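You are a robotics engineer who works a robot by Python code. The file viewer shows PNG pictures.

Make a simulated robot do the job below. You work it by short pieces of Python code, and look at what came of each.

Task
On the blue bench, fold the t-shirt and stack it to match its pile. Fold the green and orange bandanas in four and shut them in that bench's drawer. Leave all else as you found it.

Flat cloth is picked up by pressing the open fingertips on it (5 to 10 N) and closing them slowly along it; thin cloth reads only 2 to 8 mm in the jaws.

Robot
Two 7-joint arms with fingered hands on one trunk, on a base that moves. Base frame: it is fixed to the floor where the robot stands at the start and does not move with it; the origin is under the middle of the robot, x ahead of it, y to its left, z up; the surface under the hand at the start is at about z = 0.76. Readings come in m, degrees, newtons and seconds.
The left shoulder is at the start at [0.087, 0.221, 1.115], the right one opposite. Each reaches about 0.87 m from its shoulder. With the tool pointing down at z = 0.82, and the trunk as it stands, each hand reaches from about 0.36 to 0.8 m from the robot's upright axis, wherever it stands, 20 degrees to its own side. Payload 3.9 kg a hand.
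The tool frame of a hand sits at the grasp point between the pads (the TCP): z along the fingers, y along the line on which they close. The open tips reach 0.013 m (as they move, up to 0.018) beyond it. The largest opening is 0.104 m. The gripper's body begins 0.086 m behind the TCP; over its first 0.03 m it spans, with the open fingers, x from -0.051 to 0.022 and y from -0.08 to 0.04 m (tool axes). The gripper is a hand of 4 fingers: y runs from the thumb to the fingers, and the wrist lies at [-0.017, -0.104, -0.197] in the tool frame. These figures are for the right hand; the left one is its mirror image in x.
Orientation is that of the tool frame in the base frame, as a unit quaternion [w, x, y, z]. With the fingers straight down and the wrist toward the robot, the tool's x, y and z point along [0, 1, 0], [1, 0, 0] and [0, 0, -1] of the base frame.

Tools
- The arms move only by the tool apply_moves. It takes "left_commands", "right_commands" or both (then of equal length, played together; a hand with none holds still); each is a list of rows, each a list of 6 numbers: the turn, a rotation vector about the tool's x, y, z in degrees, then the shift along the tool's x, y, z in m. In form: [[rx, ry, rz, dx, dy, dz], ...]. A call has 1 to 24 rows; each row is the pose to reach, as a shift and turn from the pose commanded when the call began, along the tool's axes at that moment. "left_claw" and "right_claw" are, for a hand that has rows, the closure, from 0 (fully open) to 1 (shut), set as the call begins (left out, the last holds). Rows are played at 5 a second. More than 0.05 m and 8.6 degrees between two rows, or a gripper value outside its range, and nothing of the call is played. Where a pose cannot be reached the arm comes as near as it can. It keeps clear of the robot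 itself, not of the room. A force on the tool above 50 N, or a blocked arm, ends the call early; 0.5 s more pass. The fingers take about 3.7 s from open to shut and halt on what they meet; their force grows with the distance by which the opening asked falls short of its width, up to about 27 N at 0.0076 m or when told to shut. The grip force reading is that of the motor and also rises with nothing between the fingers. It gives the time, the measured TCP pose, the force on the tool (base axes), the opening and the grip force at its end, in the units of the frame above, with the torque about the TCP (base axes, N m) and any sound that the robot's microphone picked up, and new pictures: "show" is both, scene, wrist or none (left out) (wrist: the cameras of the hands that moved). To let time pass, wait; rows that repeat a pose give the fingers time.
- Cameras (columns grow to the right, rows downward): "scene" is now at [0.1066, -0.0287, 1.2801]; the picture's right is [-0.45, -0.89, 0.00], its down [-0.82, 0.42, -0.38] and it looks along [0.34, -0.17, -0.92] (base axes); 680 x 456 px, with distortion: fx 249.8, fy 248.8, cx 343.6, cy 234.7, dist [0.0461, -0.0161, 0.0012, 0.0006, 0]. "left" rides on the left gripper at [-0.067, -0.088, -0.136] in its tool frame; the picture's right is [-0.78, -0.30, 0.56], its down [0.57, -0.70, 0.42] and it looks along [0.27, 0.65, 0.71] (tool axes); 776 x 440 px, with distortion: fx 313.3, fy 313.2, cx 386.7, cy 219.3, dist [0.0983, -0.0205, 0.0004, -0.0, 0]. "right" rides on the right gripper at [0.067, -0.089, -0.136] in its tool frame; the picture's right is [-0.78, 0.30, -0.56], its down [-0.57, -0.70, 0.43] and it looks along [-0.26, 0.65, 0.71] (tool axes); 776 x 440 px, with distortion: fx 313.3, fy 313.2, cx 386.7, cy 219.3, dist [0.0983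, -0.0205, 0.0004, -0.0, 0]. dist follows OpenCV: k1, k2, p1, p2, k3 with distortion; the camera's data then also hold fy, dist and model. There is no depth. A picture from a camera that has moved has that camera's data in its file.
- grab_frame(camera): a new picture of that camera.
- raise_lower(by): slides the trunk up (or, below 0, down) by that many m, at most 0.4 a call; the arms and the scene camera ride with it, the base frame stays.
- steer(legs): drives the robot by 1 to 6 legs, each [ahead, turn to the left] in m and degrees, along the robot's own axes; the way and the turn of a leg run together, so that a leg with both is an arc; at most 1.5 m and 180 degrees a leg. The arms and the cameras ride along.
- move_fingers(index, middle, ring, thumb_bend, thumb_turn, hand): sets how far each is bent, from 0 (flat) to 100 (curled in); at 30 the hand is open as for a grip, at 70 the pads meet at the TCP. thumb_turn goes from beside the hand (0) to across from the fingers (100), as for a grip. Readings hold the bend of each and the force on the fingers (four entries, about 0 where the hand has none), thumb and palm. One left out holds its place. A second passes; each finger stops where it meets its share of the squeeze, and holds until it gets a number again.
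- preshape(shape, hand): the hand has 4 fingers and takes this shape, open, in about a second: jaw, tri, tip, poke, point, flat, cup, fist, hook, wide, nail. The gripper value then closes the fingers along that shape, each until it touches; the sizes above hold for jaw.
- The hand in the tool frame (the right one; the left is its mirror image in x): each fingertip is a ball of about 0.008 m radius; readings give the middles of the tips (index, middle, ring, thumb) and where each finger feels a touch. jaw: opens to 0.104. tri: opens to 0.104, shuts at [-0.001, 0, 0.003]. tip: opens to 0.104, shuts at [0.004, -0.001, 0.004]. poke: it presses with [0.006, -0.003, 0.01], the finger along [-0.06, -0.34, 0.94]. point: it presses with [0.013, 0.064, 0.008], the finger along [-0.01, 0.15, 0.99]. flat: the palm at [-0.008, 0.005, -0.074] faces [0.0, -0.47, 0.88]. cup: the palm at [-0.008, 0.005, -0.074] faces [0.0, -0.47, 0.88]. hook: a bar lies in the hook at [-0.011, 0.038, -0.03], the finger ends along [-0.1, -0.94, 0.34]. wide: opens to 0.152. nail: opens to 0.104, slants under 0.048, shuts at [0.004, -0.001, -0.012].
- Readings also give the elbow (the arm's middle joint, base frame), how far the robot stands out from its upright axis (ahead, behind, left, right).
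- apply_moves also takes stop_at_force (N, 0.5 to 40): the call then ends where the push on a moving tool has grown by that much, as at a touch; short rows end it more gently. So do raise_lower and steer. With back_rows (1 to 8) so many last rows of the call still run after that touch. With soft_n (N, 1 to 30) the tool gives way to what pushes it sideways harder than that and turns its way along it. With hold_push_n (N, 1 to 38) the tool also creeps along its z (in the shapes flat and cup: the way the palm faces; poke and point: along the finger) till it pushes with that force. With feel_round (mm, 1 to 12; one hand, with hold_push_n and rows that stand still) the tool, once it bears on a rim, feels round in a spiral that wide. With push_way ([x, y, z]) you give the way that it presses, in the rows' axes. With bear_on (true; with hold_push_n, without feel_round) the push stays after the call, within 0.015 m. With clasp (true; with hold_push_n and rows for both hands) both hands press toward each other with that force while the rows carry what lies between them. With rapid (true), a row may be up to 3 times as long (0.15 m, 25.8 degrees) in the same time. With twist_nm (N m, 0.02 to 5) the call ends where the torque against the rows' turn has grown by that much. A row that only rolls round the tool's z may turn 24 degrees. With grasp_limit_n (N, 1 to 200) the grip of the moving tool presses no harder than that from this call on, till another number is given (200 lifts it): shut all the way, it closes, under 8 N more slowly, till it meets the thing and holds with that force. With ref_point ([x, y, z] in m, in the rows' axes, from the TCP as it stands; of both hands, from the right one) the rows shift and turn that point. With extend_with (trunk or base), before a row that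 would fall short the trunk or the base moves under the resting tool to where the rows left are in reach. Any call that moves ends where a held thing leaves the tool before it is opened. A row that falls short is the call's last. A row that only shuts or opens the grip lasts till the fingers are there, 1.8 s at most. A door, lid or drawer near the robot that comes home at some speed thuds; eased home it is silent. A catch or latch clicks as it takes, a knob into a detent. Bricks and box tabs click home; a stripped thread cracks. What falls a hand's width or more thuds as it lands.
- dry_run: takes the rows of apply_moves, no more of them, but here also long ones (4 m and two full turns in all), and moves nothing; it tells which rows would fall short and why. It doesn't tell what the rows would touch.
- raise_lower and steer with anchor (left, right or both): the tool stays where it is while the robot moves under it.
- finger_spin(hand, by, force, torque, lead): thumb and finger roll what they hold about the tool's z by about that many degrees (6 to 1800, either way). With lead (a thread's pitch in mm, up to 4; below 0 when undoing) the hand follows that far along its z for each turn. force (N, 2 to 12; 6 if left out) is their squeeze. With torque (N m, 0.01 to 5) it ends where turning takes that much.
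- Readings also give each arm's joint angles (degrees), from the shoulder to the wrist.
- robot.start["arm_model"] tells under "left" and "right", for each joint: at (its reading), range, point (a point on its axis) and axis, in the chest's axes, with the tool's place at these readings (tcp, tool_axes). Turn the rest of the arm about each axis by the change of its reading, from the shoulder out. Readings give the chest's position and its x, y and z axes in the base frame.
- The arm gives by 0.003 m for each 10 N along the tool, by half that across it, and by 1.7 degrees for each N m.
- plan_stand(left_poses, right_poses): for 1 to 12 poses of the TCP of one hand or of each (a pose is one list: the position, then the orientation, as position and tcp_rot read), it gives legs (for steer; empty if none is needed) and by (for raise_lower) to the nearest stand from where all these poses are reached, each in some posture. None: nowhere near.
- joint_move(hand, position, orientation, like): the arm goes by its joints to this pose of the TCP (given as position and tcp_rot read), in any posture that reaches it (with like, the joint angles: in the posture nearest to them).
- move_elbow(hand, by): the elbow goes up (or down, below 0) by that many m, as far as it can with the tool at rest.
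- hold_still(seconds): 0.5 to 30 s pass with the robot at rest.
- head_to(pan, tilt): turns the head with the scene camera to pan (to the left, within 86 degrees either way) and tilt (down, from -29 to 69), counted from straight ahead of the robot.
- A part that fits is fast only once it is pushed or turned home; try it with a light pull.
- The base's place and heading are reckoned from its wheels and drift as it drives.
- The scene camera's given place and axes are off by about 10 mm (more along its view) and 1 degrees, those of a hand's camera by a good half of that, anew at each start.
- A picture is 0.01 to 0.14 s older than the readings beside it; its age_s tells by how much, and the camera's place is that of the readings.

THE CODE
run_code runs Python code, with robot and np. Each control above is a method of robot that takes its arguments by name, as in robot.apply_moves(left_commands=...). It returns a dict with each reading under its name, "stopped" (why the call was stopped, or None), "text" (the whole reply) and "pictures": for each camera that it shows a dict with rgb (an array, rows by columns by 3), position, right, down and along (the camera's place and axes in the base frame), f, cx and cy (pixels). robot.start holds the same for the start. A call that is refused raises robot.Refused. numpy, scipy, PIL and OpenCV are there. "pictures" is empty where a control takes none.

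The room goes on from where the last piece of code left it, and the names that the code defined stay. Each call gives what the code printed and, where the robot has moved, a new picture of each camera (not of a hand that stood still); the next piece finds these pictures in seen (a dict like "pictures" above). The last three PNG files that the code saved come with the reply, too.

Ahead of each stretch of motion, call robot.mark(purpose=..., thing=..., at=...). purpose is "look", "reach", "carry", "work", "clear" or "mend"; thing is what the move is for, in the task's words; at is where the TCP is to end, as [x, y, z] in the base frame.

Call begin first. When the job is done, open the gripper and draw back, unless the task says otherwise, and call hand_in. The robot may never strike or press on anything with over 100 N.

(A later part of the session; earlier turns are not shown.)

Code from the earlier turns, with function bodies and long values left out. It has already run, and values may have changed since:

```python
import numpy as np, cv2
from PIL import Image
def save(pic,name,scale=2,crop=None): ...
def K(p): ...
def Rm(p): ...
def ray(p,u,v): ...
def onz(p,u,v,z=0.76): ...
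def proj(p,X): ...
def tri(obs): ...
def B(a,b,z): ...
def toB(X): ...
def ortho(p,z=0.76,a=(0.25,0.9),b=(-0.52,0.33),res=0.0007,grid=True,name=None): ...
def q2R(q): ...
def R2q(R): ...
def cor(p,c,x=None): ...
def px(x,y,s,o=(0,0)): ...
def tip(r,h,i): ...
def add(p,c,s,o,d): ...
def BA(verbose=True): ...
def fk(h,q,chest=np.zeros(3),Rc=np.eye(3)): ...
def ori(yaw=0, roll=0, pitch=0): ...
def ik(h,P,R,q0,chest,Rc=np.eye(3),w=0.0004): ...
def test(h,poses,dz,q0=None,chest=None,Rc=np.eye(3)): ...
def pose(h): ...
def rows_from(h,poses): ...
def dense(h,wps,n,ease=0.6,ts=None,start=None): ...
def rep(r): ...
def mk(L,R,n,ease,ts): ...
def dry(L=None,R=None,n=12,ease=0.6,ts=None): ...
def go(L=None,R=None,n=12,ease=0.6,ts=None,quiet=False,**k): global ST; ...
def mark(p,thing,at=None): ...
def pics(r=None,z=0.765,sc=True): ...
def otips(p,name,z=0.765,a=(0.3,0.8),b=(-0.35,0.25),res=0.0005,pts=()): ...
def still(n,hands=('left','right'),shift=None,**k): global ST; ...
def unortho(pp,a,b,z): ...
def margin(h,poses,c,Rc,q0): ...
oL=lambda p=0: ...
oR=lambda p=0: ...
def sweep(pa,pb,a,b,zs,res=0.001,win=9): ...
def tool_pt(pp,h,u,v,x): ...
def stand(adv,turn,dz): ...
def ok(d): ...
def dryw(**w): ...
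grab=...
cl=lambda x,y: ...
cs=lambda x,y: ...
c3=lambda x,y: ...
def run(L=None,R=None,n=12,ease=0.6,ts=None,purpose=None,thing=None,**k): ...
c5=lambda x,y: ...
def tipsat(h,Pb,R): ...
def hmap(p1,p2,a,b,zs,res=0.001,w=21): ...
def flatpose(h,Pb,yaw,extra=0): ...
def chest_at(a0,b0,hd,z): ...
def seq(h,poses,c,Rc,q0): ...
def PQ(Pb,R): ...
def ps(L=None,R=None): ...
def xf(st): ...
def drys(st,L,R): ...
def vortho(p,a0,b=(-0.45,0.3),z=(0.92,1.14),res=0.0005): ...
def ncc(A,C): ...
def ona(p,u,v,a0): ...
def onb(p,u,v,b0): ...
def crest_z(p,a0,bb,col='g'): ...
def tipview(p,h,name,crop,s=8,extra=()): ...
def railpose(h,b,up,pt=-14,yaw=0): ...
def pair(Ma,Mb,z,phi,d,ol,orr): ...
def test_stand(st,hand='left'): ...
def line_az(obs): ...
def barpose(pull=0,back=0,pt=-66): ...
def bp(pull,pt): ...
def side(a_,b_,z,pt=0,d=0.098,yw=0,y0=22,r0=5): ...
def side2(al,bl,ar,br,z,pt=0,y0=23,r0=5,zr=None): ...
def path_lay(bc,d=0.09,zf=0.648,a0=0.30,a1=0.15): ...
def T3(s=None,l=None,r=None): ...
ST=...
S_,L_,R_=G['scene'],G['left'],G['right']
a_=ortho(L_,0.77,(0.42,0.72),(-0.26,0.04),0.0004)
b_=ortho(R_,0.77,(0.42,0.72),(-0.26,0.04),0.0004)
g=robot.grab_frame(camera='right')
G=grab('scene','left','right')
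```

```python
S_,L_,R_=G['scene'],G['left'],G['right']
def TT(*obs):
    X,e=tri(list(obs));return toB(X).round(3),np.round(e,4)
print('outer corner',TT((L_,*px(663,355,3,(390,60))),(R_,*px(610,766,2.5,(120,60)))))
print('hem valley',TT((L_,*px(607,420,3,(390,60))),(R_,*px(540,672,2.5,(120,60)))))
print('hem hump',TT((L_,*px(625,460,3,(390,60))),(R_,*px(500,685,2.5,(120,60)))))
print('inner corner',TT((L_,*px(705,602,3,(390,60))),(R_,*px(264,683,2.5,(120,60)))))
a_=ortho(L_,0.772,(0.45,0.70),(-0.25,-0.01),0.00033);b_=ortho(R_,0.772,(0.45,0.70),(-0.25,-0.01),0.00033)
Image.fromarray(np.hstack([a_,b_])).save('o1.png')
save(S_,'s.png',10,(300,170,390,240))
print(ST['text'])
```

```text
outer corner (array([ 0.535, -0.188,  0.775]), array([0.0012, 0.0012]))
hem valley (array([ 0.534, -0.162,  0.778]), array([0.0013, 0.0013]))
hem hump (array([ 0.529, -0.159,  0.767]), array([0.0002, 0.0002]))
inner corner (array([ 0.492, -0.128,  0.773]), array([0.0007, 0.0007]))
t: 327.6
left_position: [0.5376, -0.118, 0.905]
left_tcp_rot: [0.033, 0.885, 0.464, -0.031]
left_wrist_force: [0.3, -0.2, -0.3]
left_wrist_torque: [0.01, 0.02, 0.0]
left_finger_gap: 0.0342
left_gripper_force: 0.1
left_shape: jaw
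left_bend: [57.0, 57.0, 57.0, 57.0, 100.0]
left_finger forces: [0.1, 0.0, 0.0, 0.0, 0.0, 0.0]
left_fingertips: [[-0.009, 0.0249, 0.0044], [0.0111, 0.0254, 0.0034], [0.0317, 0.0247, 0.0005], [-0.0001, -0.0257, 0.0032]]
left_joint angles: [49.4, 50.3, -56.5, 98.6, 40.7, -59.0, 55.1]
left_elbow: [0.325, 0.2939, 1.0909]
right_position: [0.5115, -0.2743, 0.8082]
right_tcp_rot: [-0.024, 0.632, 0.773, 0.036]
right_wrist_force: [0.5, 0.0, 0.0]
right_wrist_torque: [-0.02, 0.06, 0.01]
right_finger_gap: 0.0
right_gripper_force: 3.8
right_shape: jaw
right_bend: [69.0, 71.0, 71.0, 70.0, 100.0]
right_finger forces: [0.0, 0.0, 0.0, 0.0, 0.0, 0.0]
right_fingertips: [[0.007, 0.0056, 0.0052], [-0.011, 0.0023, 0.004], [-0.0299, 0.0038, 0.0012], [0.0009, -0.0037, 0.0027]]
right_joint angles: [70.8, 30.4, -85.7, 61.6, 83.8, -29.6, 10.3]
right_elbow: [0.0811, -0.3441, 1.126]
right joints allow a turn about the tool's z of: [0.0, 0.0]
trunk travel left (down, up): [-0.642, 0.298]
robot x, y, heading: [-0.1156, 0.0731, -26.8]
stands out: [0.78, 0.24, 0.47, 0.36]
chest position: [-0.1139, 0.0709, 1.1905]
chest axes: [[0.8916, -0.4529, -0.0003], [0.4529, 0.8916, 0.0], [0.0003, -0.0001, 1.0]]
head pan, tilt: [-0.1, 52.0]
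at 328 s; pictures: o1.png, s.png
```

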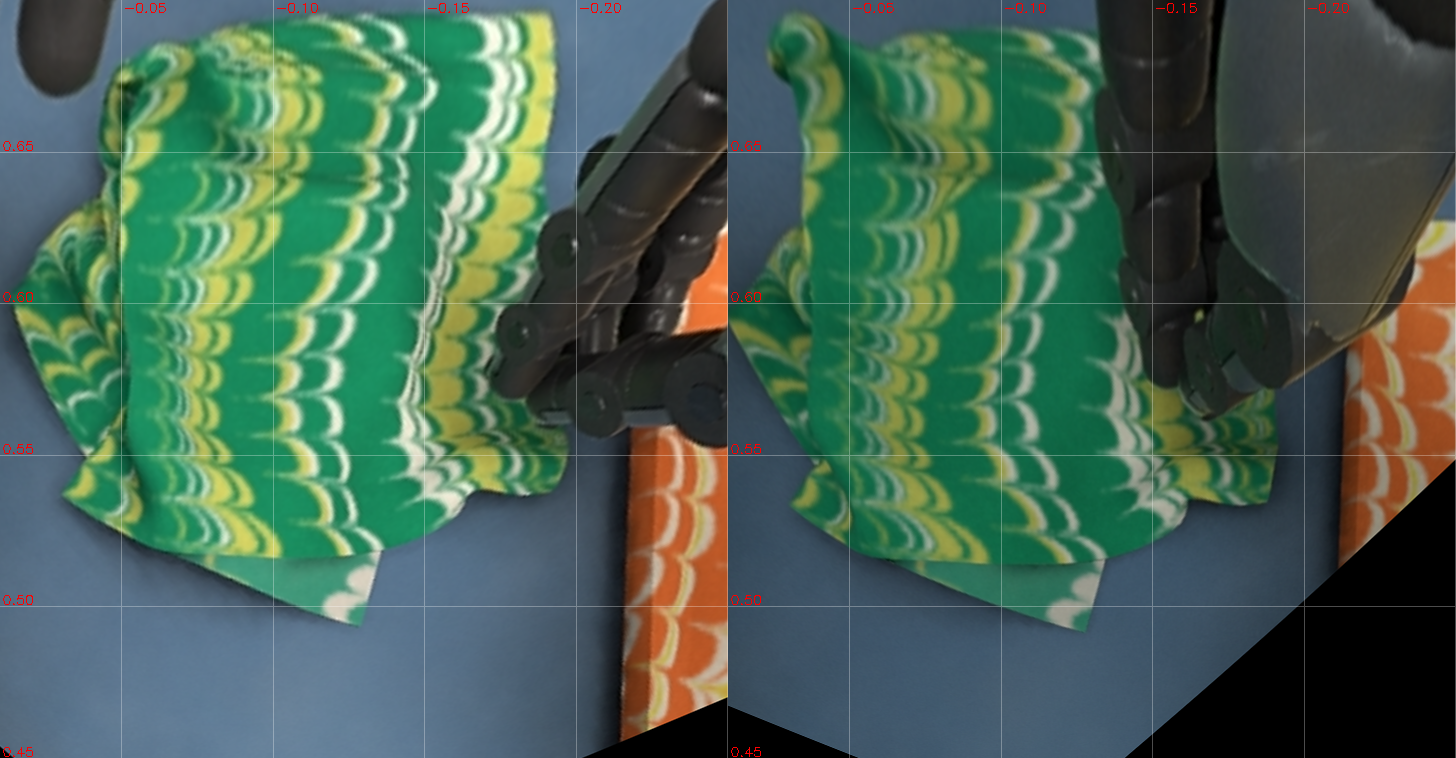

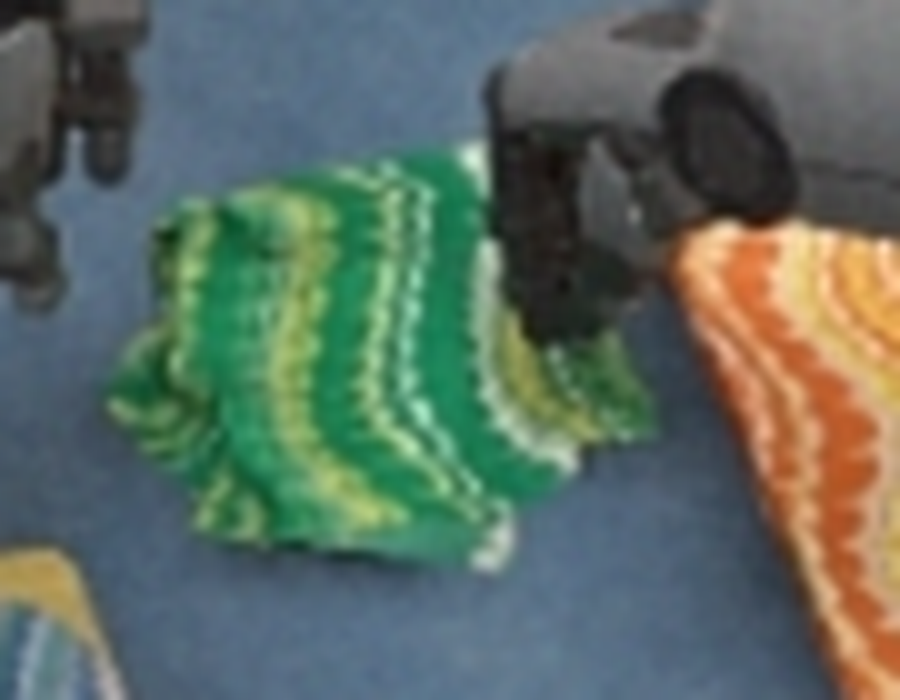

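```python
run(None,[(B(0.54,-0.138,0.808),ori(10,5,-3)),(B(0.527,-0.122,0.784),ori(2,5,-5))],n=6,purpose='mend',thing='green bandana')
still(5,hands=('right',),shift={'right':B(0,0,-0.005)},_m=2,hold_push_n=5)
P,R=pose('right')
run(None,[(P+B(-0.118,-0.008,0),R)],n=13,purpose='mend',thing='green bandana',hold_push_n=5,show='both')
G=grab('scene','left','right')
save(G['scene'],'s.png',6,(280,160,440,290));save(G['left'],'l.png',1.5);save(G['right'],'r.png',1.5)
```

```text
stopped: None t 329.6
  left P [ 0.5503 -0.0056  0.905 ] z [-0.01 -0.09 -1.  ] y [ 0.92 -0.39  0.03] F [ 0.2  0.  -0.3] gap 0.0342 grip 0.0 ff [0.0, 0.1, 0.1, 0.1, 0.0, 0.0] 
      q [50.1, 50.9, -57.4, 98.8, 41.2, -58.6, 55.6] elb [0.26 0.36 1.09]
  right P [ 0.5275 -0.1208  0.7853] z [ 0.09  0.09 -0.99] y [1.   0.03 0.09] F [0.5 0.  0.1] gap 0.0 grip 2.8 ff [0.1, 0.0, 0.0, 0.0, 0.0, 0.0] 
      q [60.8, 31.4, -84.9, 75.5, 29.6, -37.2, 72.2] elb [ 0.12 -0.33  1.08]
  extra {"right joints allow a turn about the tool's z of": [80.0, -30.0]}
  base [-0.1155, 0.0731, -26.8] chest [-0.1137, 0.071, 1.189]
stopped: None t 330.9
  left P [ 0.5496 -0.0055  0.9056] z [-0.   -0.09 -1.  ] y [ 0.92 -0.39  0.03] F [ 0.4  0.2 -0.2] gap 0.0342 grip 0.1 ff [0.1, 0.0, 0.1, 0.0, 0.0, 0.1] 
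      q [50.1, 50.9, -57.4, 98.8, 41.2, -58.6, 55.6] elb [0.26 0.36 1.09]
  right P [ 0.5289 -0.1203  0.7736] z [ 0.09  0.09 -0.99] y [1.   0.03 0.09] F [-0.4 -0.3  5.3] gap 0.0 grip 26.5 ff [0.0, 0.1, 0.1, 0.0, 0.0, 0.0] 
      q [59.8, 29.7, -85.0, 72.7, 28.7, -35.9, 72.0] elb [ 0.12 -0.33  1.07]
  extra {'left_mean force': [0.32, 0.0, -0.26], 'right_mean force': [0.12, -0.02, 2.46], "right joints allow a turn about the tool's z of": [80.0, -30.0]}
  base [-0.1156, 0.0731, -26.8] chest [-0.1148, 0.0713, 1.1894]
stopped: None t 334.0
  left P [ 0.5498 -0.0054  0.9054] z [-0.   -0.09 -1.  ] y [ 0.92 -0.39  0.03] F [ 0.4  0.1 -0.2] gap 0.0342 grip 0.1 ff [0.1, 0.1, 0.0, 0.0, 0.1, 0.1] 
      q [50.1, 50.9, -57.4, 98.8, 41.2, -58.6, 55.6] elb [0.26 0.36 1.09]
  right P [ 0.4113 -0.1279  0.7749] z [ 0.1   0.09 -0.99] y [0.99 0.03 0.1 ] F [2.  0.5 6.4] gap 0.0 grip 27.3 ff [0.0, 0.0, 0.0, 0.0, 0.0, 0.1] 
      q [47.0, 45.9, -81.5, 101.8, 11.9, -46.2, 80.6] elb [ 0.05 -0.4   1.06]
  extra {"right joints allow a turn about the tool's z of": [150.0, -150.0]}
  base [-0.1155, 0.0731, -26.8] chest [-0.1145, 0.0713, 1.1892]
at 334 s; pictures: scene, right, s.png, l.png, r.png
```

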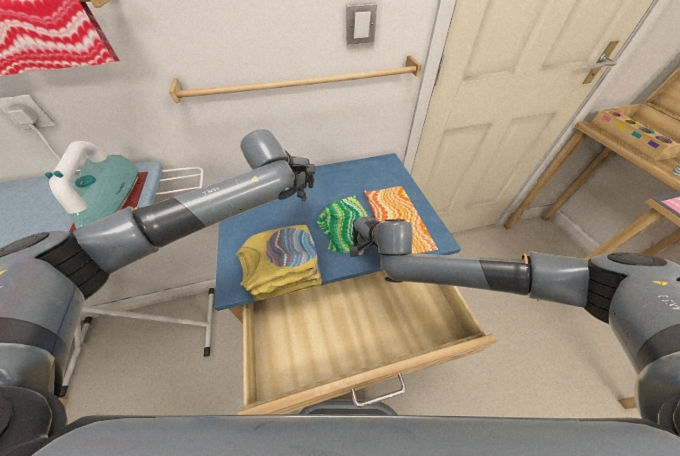

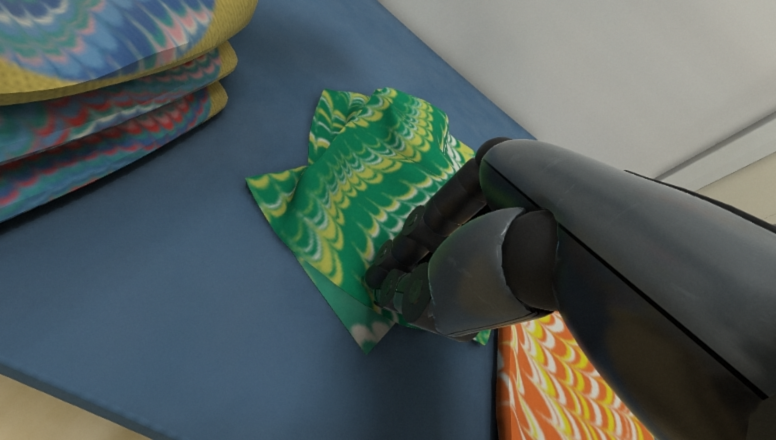

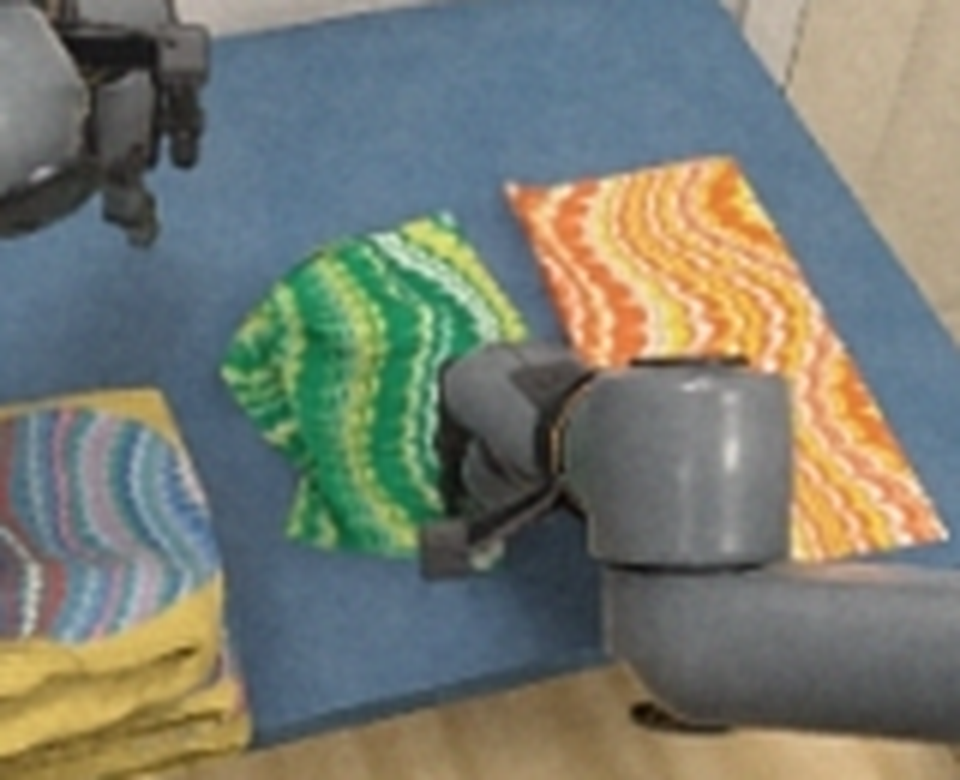

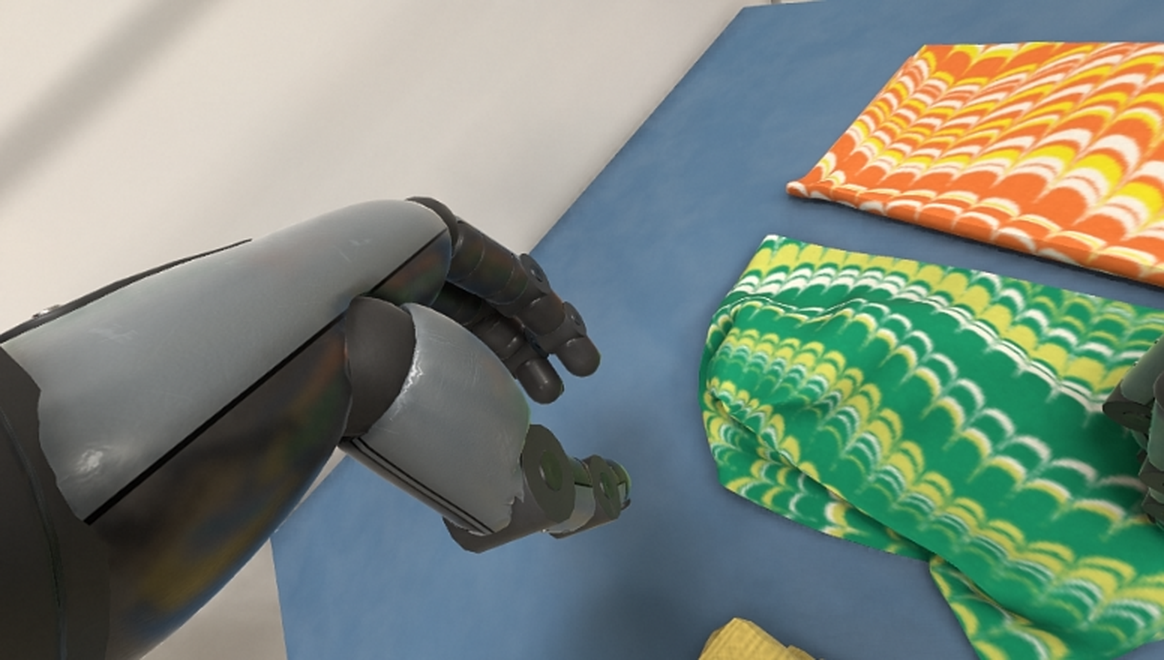

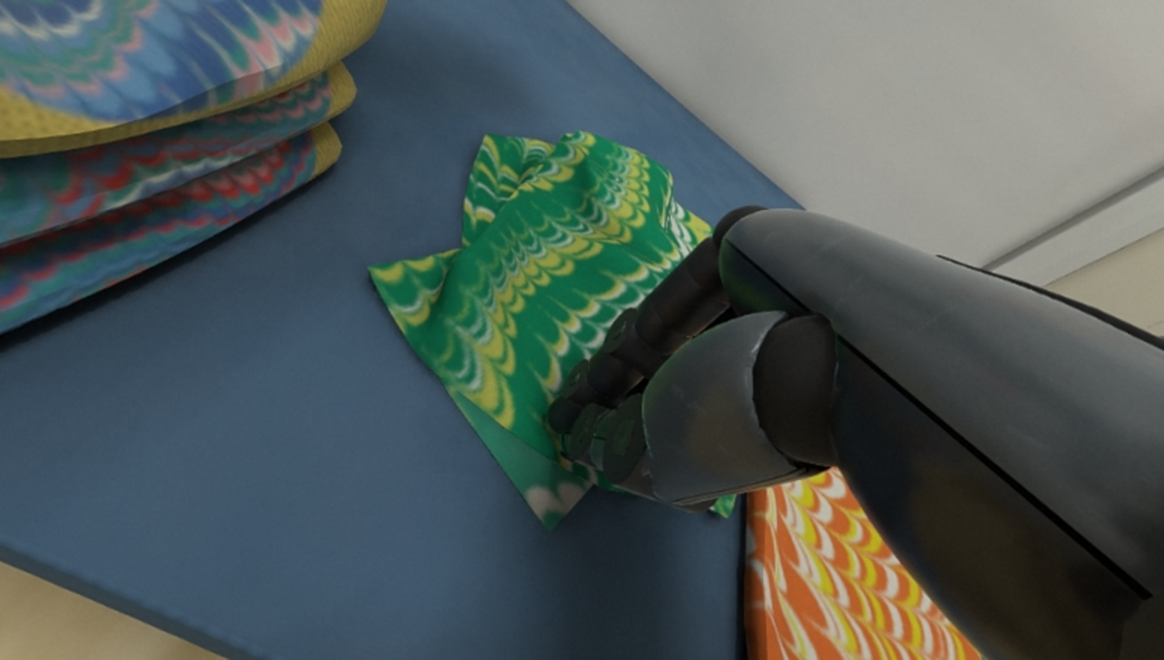

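```python
run(None,[(B(0.413,-0.13,0.803),ori(3,5,-4)),(B(0.44,-0.168,0.825),ori(15,5,0))],n=8,purpose='mend',thing='green bandana',right_claw=0.58,show='both')
G=grab('scene','left','right')
otips(G['right'],'o1.png',z=0.767,a=(0.33,0.66),b=(-0.27,0.02),res=0.00035)
save(G['scene'],'s.png',6,(280,160,440,290));save(G['right'],'r.png',1.5)
```

```text
stopped: None t 338.4
  left P [ 0.5503 -0.0057  0.9048] z [-0.01 -0.09 -1.  ] y [ 0.92 -0.39  0.03] F [ 0.1  0.  -0.6] gap 0.0342 grip 0.0 ff [0.0, 0.0, 0.0, 0.0, 0.0, 0.0] 
      q [50.0, 50.8, -57.4, 98.7, 41.1, -58.5, 55.6] elb [0.26 0.36 1.09]
  right P [ 0.4396 -0.1683  0.8204] z [-0.01  0.09 -1.  ] y [0.97 0.26 0.02] F [0.2 0.1 0. ] gap 0.0417 grip 0.0 ff [0.0, 0.0, 0.1, 0.0, 0.0, 0.0] 
      q [61.7, 53.1, -86.2, 100.7, 43.0, -34.9, 55.3] elb [ 0.07 -0.42  1.13]
  extra {"right joints allow a turn about the tool's z of": [160.0, -20.0]}
  base [-0.1156, 0.0731, -26.8] chest [-0.114, 0.0709, 1.1899]
at 338 s; pictures: scene, right, o1.png, s.png, r.png
```

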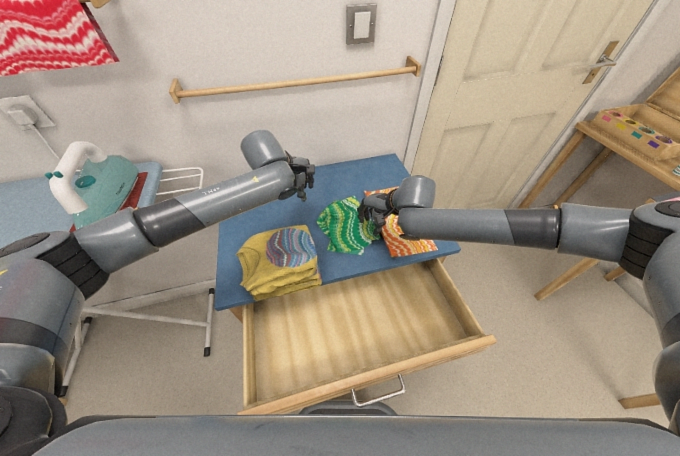

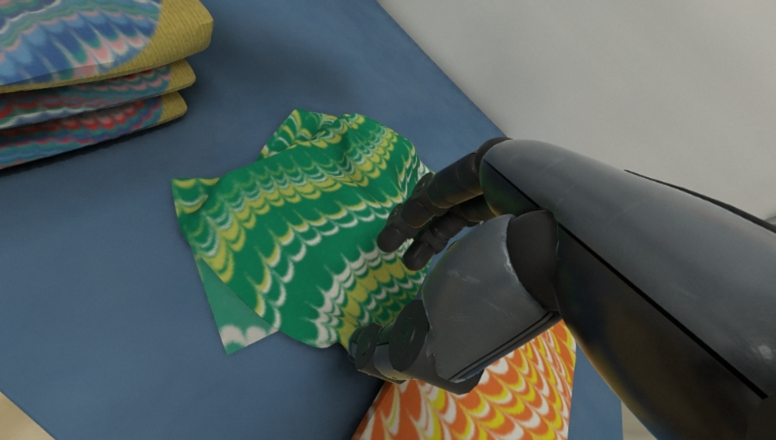

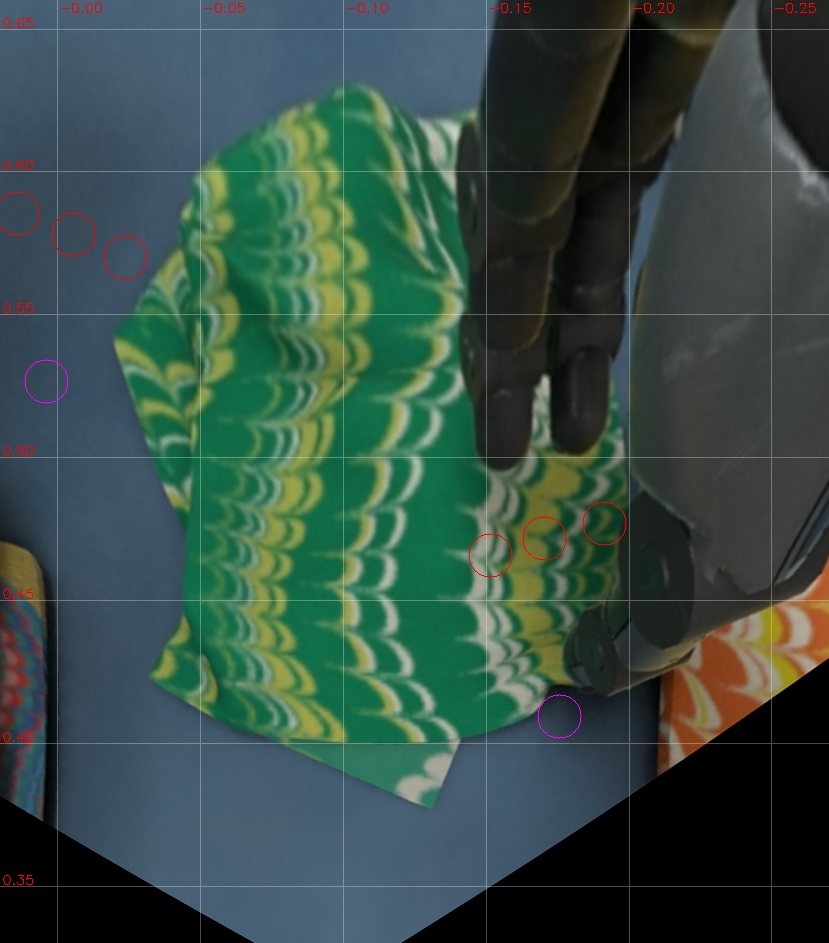

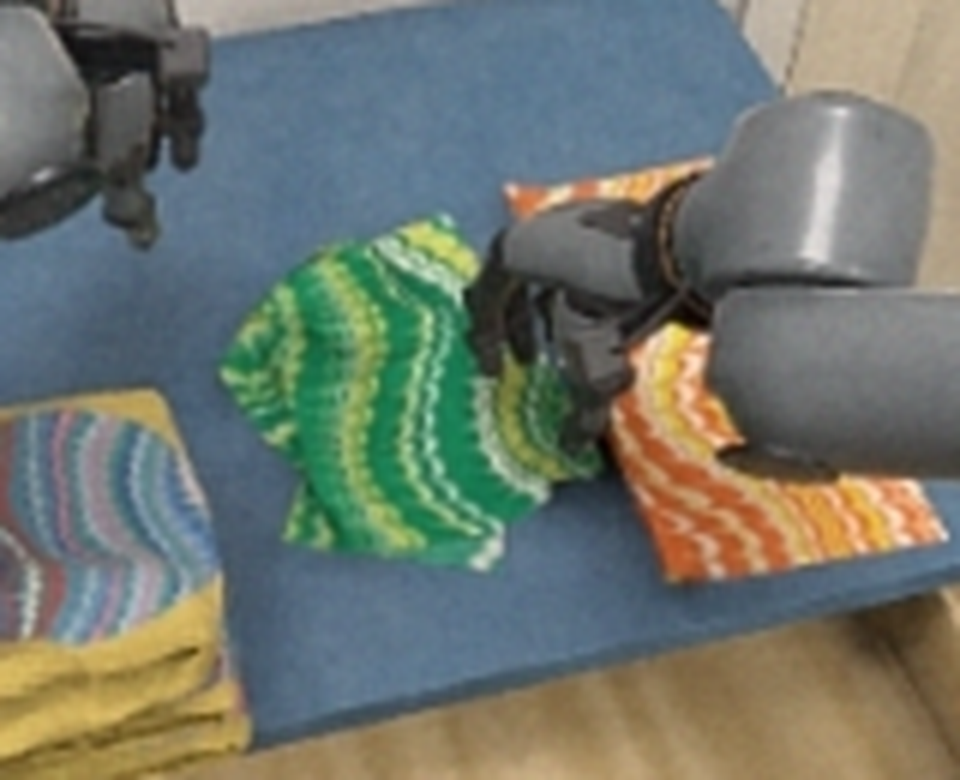

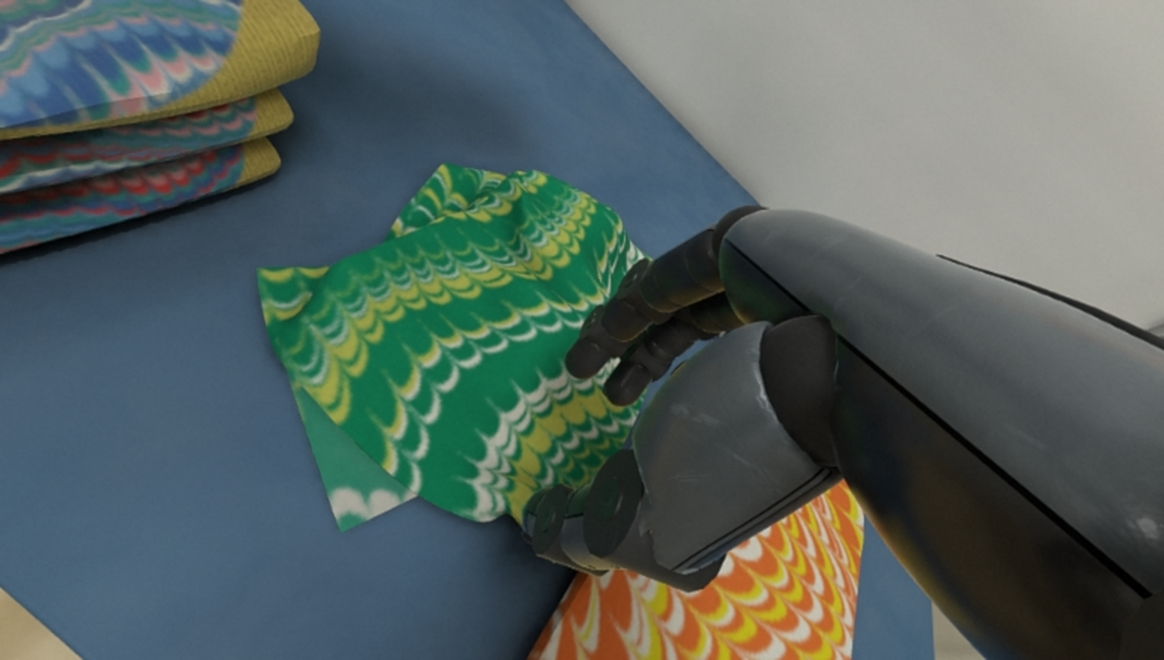

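```python
run(None,[(B(0.458,-0.173,0.80),ori(11,5,0)),(B(0.4626,-0.174,0.783),ori(10,5,0))],n=5,purpose='mend',thing='green bandana')
still(5,hands=('right',),shift={'right':B(0,0,-0.005)},_m=2,hold_push_n=7,show='wrist')
G0=pics()
still(9,hands=('right',),hold_push_n=7,right_claw=1,show='wrist')
G1=pics()
run(None,[(B(0.461,-0.173,0.812),ori(10,5,0))],n=5,purpose='mend',thing='green bandana',show='both')
G=grab('scene','left','right')
Image.fromarray(np.hstack([cv2.resize(g['right']['rgb'][120:420,180:520],None,fx=1.6,fy=1.6,interpolation=cv2.INTER_CUBIC) for g in (G0,G1,G)])).save('r.png')
save(G['scene'],'s.png',6,(280,160,440,290));save(G['left'],'l.png',1.5)
```

```text
stopped: None t 339.7
  left P [ 0.5503 -0.0057  0.9048] z [-0.01 -0.09 -1.  ] y [ 0.92 -0.39  0.03] F [ 0.5  0.2 -0.4] gap 0.0342 grip 0.1 ff [0.1, 0.0, 0.0, 0.0, 0.0, 0.1] 
      q [50.0, 50.8, -57.4, 98.7, 41.1, -58.5, 55.6] elb [0.26 0.36 1.09]
  right P [ 0.4624 -0.1743  0.7827] z [ 0.    0.09 -1.  ] y [0.98 0.18 0.02] F [0.5 0.1 0.1] gap 0.0417 grip 0.1 ff [0.0, 0.0, 0.0, 0.1, 0.0, 0.1] 
      q [58.3, 46.5, -85.3, 90.9, 38.6, -34.0, 58.4] elb [ 0.08 -0.39  1.1 ]
  extra {"right joints allow a turn about the tool's z of": [130.0, -20.0]}
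  base [-0.1155, 0.0731, -26.8] chest [-0.114, 0.071, 1.1899]
stopped: None t 341.0
  left P [ 0.5498 -0.0051  0.9053] z [-0.   -0.09 -1.  ] y [ 0.92 -0.39  0.03] F [ 0.5  0.1 -0.2] gap 0.0342 grip 0.2 ff [0.0, 0.0, 0.0, 0.0, 0.1, 0.1] 
      q [50.0, 50.8, -57.4, 98.7, 41.1, -58.5, 55.6] elb [0.26 0.36 1.09]
  right P [ 0.4628 -0.1737  0.7736] z [-0.    0.09 -1.  ] y [0.98 0.18 0.01] F [-0.   0.2  7.6] gap 0.0423 grip 0.1 ff [0.0, 0.0, 0.1, 0.0, 0.0, 0.0] 
      q [57.6, 45.3, -85.4, 89.1, 38.3, -33.3, 58.1] elb [ 0.08 -0.39  1.1 ]
  extra {'left_mean force': [0.38, -0.07, -0.28], 'right_mean force': [0.23, -0.29, 6.71], "right joints allow a turn about the tool's z of": [120.0, -20.0]}
  base [-0.1156, 0.0731, -26.8] chest [-0.1148, 0.0715, 1.1901]
stopped: None t 345.1
  left P [ 0.5495 -0.005   0.9058] z [-0.   -0.09 -1.  ] y [ 0.92 -0.39  0.03] F [ 0.5  0.  -0.3] gap 0.0342 grip 0.0 ff [0.0, 0.0, 0.0, 0.1, 0.0, 0.0] 
      q [50.0, 50.8, -57.4, 98.7, 41.1, -58.5, 55.6] elb [0.26 0.36 1.09]
  right P [ 0.463  -0.173   0.7744] z [ 0.    0.09 -1.  ] y [0.98 0.18 0.02] F [-0.8  0.4  7.2] gap 0.0 grip 27.2 ff [0.0, 0.0, 0.1, 0.1, 0.1, 0.0] 
      q [57.2, 45.3, -85.0, 89.2, 37.4, -33.3, 58.5] elb [ 0.08 -0.39  1.1 ]
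  extra {'left_mean force': [0.38, -0.14, -0.27], 'right_mean force': [-0.54, 0.62, 7.1], "right joints allow a turn about the tool's z of": [120.0, -20.0]}
  base [-0.1156, 0.0731, -26.8] chest [-0.1151, 0.0717, 1.1901]
stopped: None t 346.6
  left P [ 0.5501 -0.0053  0.9051] z [-0.01 -0.09 -1.  ] y [ 0.92 -0.39  0.03] F [ 0.3  0.1 -0.3] gap 0.0342 grip 0.1 ff [0.1, 0.1, 0.1, 0.0, 0.0, 0.0] 
      q [50.0, 50.8, -57.4, 98.7, 41.1, -58.5, 55.6] elb [0.26 0.36 1.09]
  right P [ 0.4603 -0.1738  0.8074] z [ 0.    0.09 -1.  ] y [0.99 0.17 0.02] F [0.2 0.  0. ] gap 0.0 grip 3.2 ff [0.0, 0.0, 0.0, 0.0, 0.0, 0.0] 
      q [59.4, 48.9, -83.7, 94.9, 40.2, -37.0, 58.2] elb [ 0.08 -0.4   1.11]
  extra {"right joints allow a turn about the tool's z of": [130.0, -20.0]}
  base [-0.1156, 0.0731, -26.8] chest [-0.1138, 0.071, 1.1901]
at 347 s; pictures: scene, right, r.png, s.png, l.png
```

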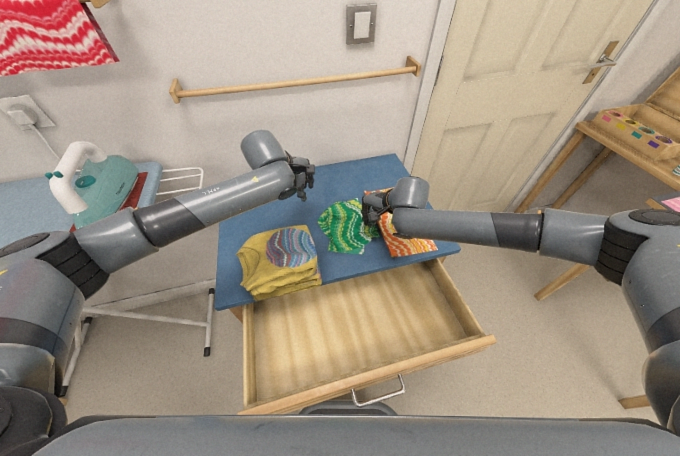

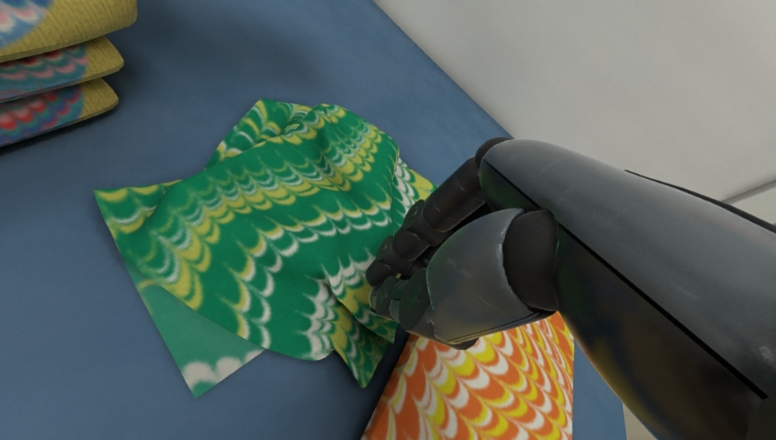

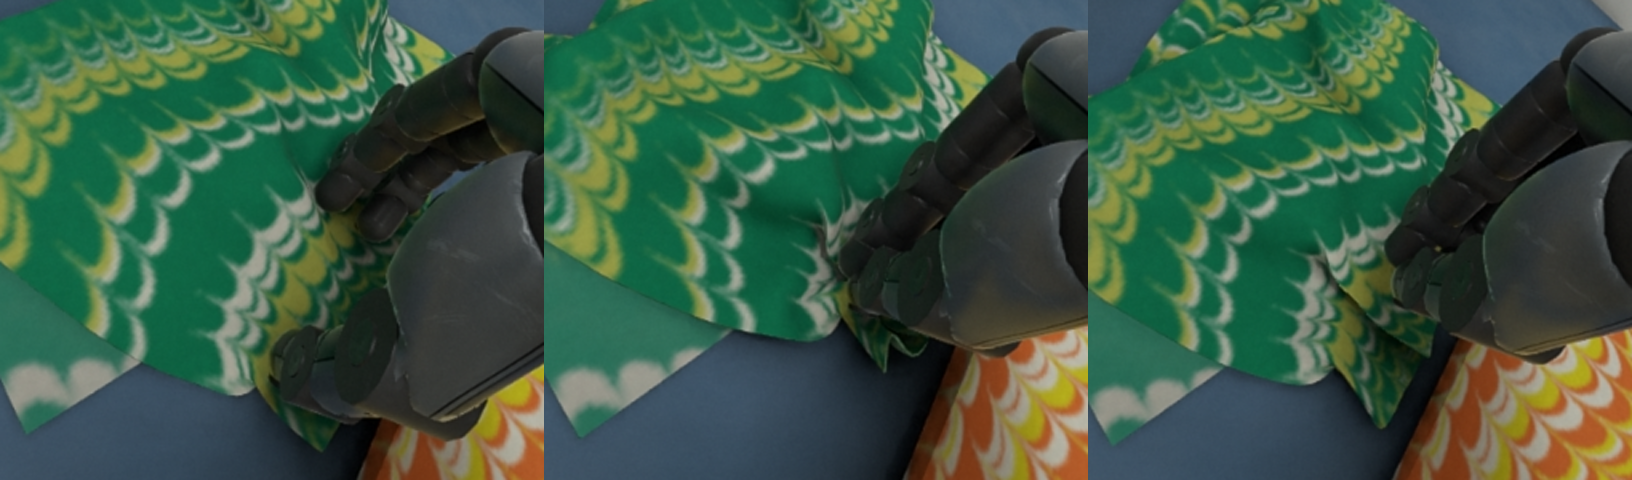

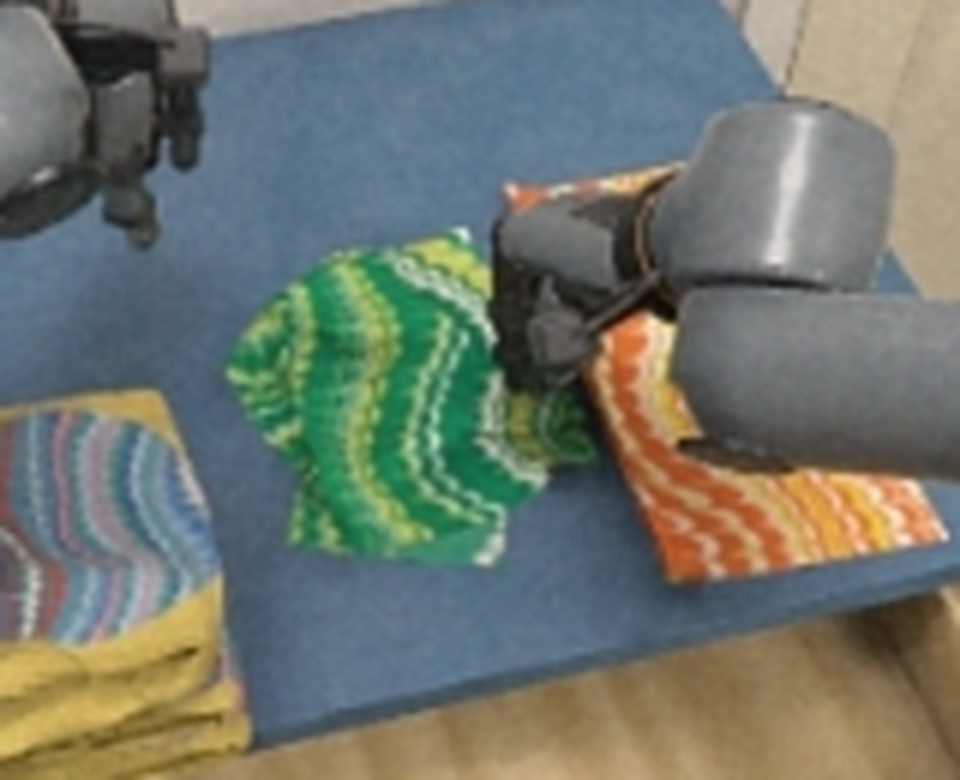

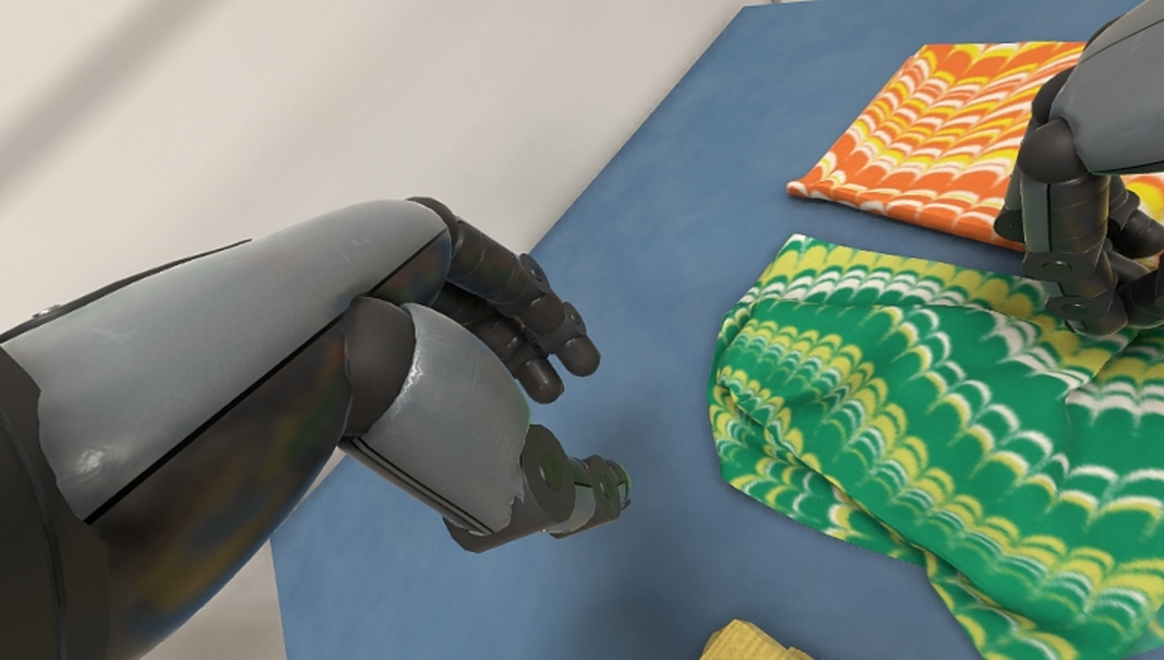

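```python
save(G['right'],'r.png',6,(230,220,440,410));save(G1['right'],'r1.png',6,(250,220,460,380))
otips(G['right'],'o1.png',z=0.767,a=(0.35,0.56),b=(-0.24,-0.01),res=0.00025)
print(ST['right_fingertips'],ST['right_bend'])
```

```text
[[0.0064, 0.005, 0.0041], [-0.0114, 0.0043, 0.0035], [-0.0303, 0.0041, -0.0007], [-0.0013, -0.0036, 0.0022]] [70.0, 71.0, 71.0, 70.0, 100.0]
at 347 s; pictures: r.png, r1.png, o1.png
```

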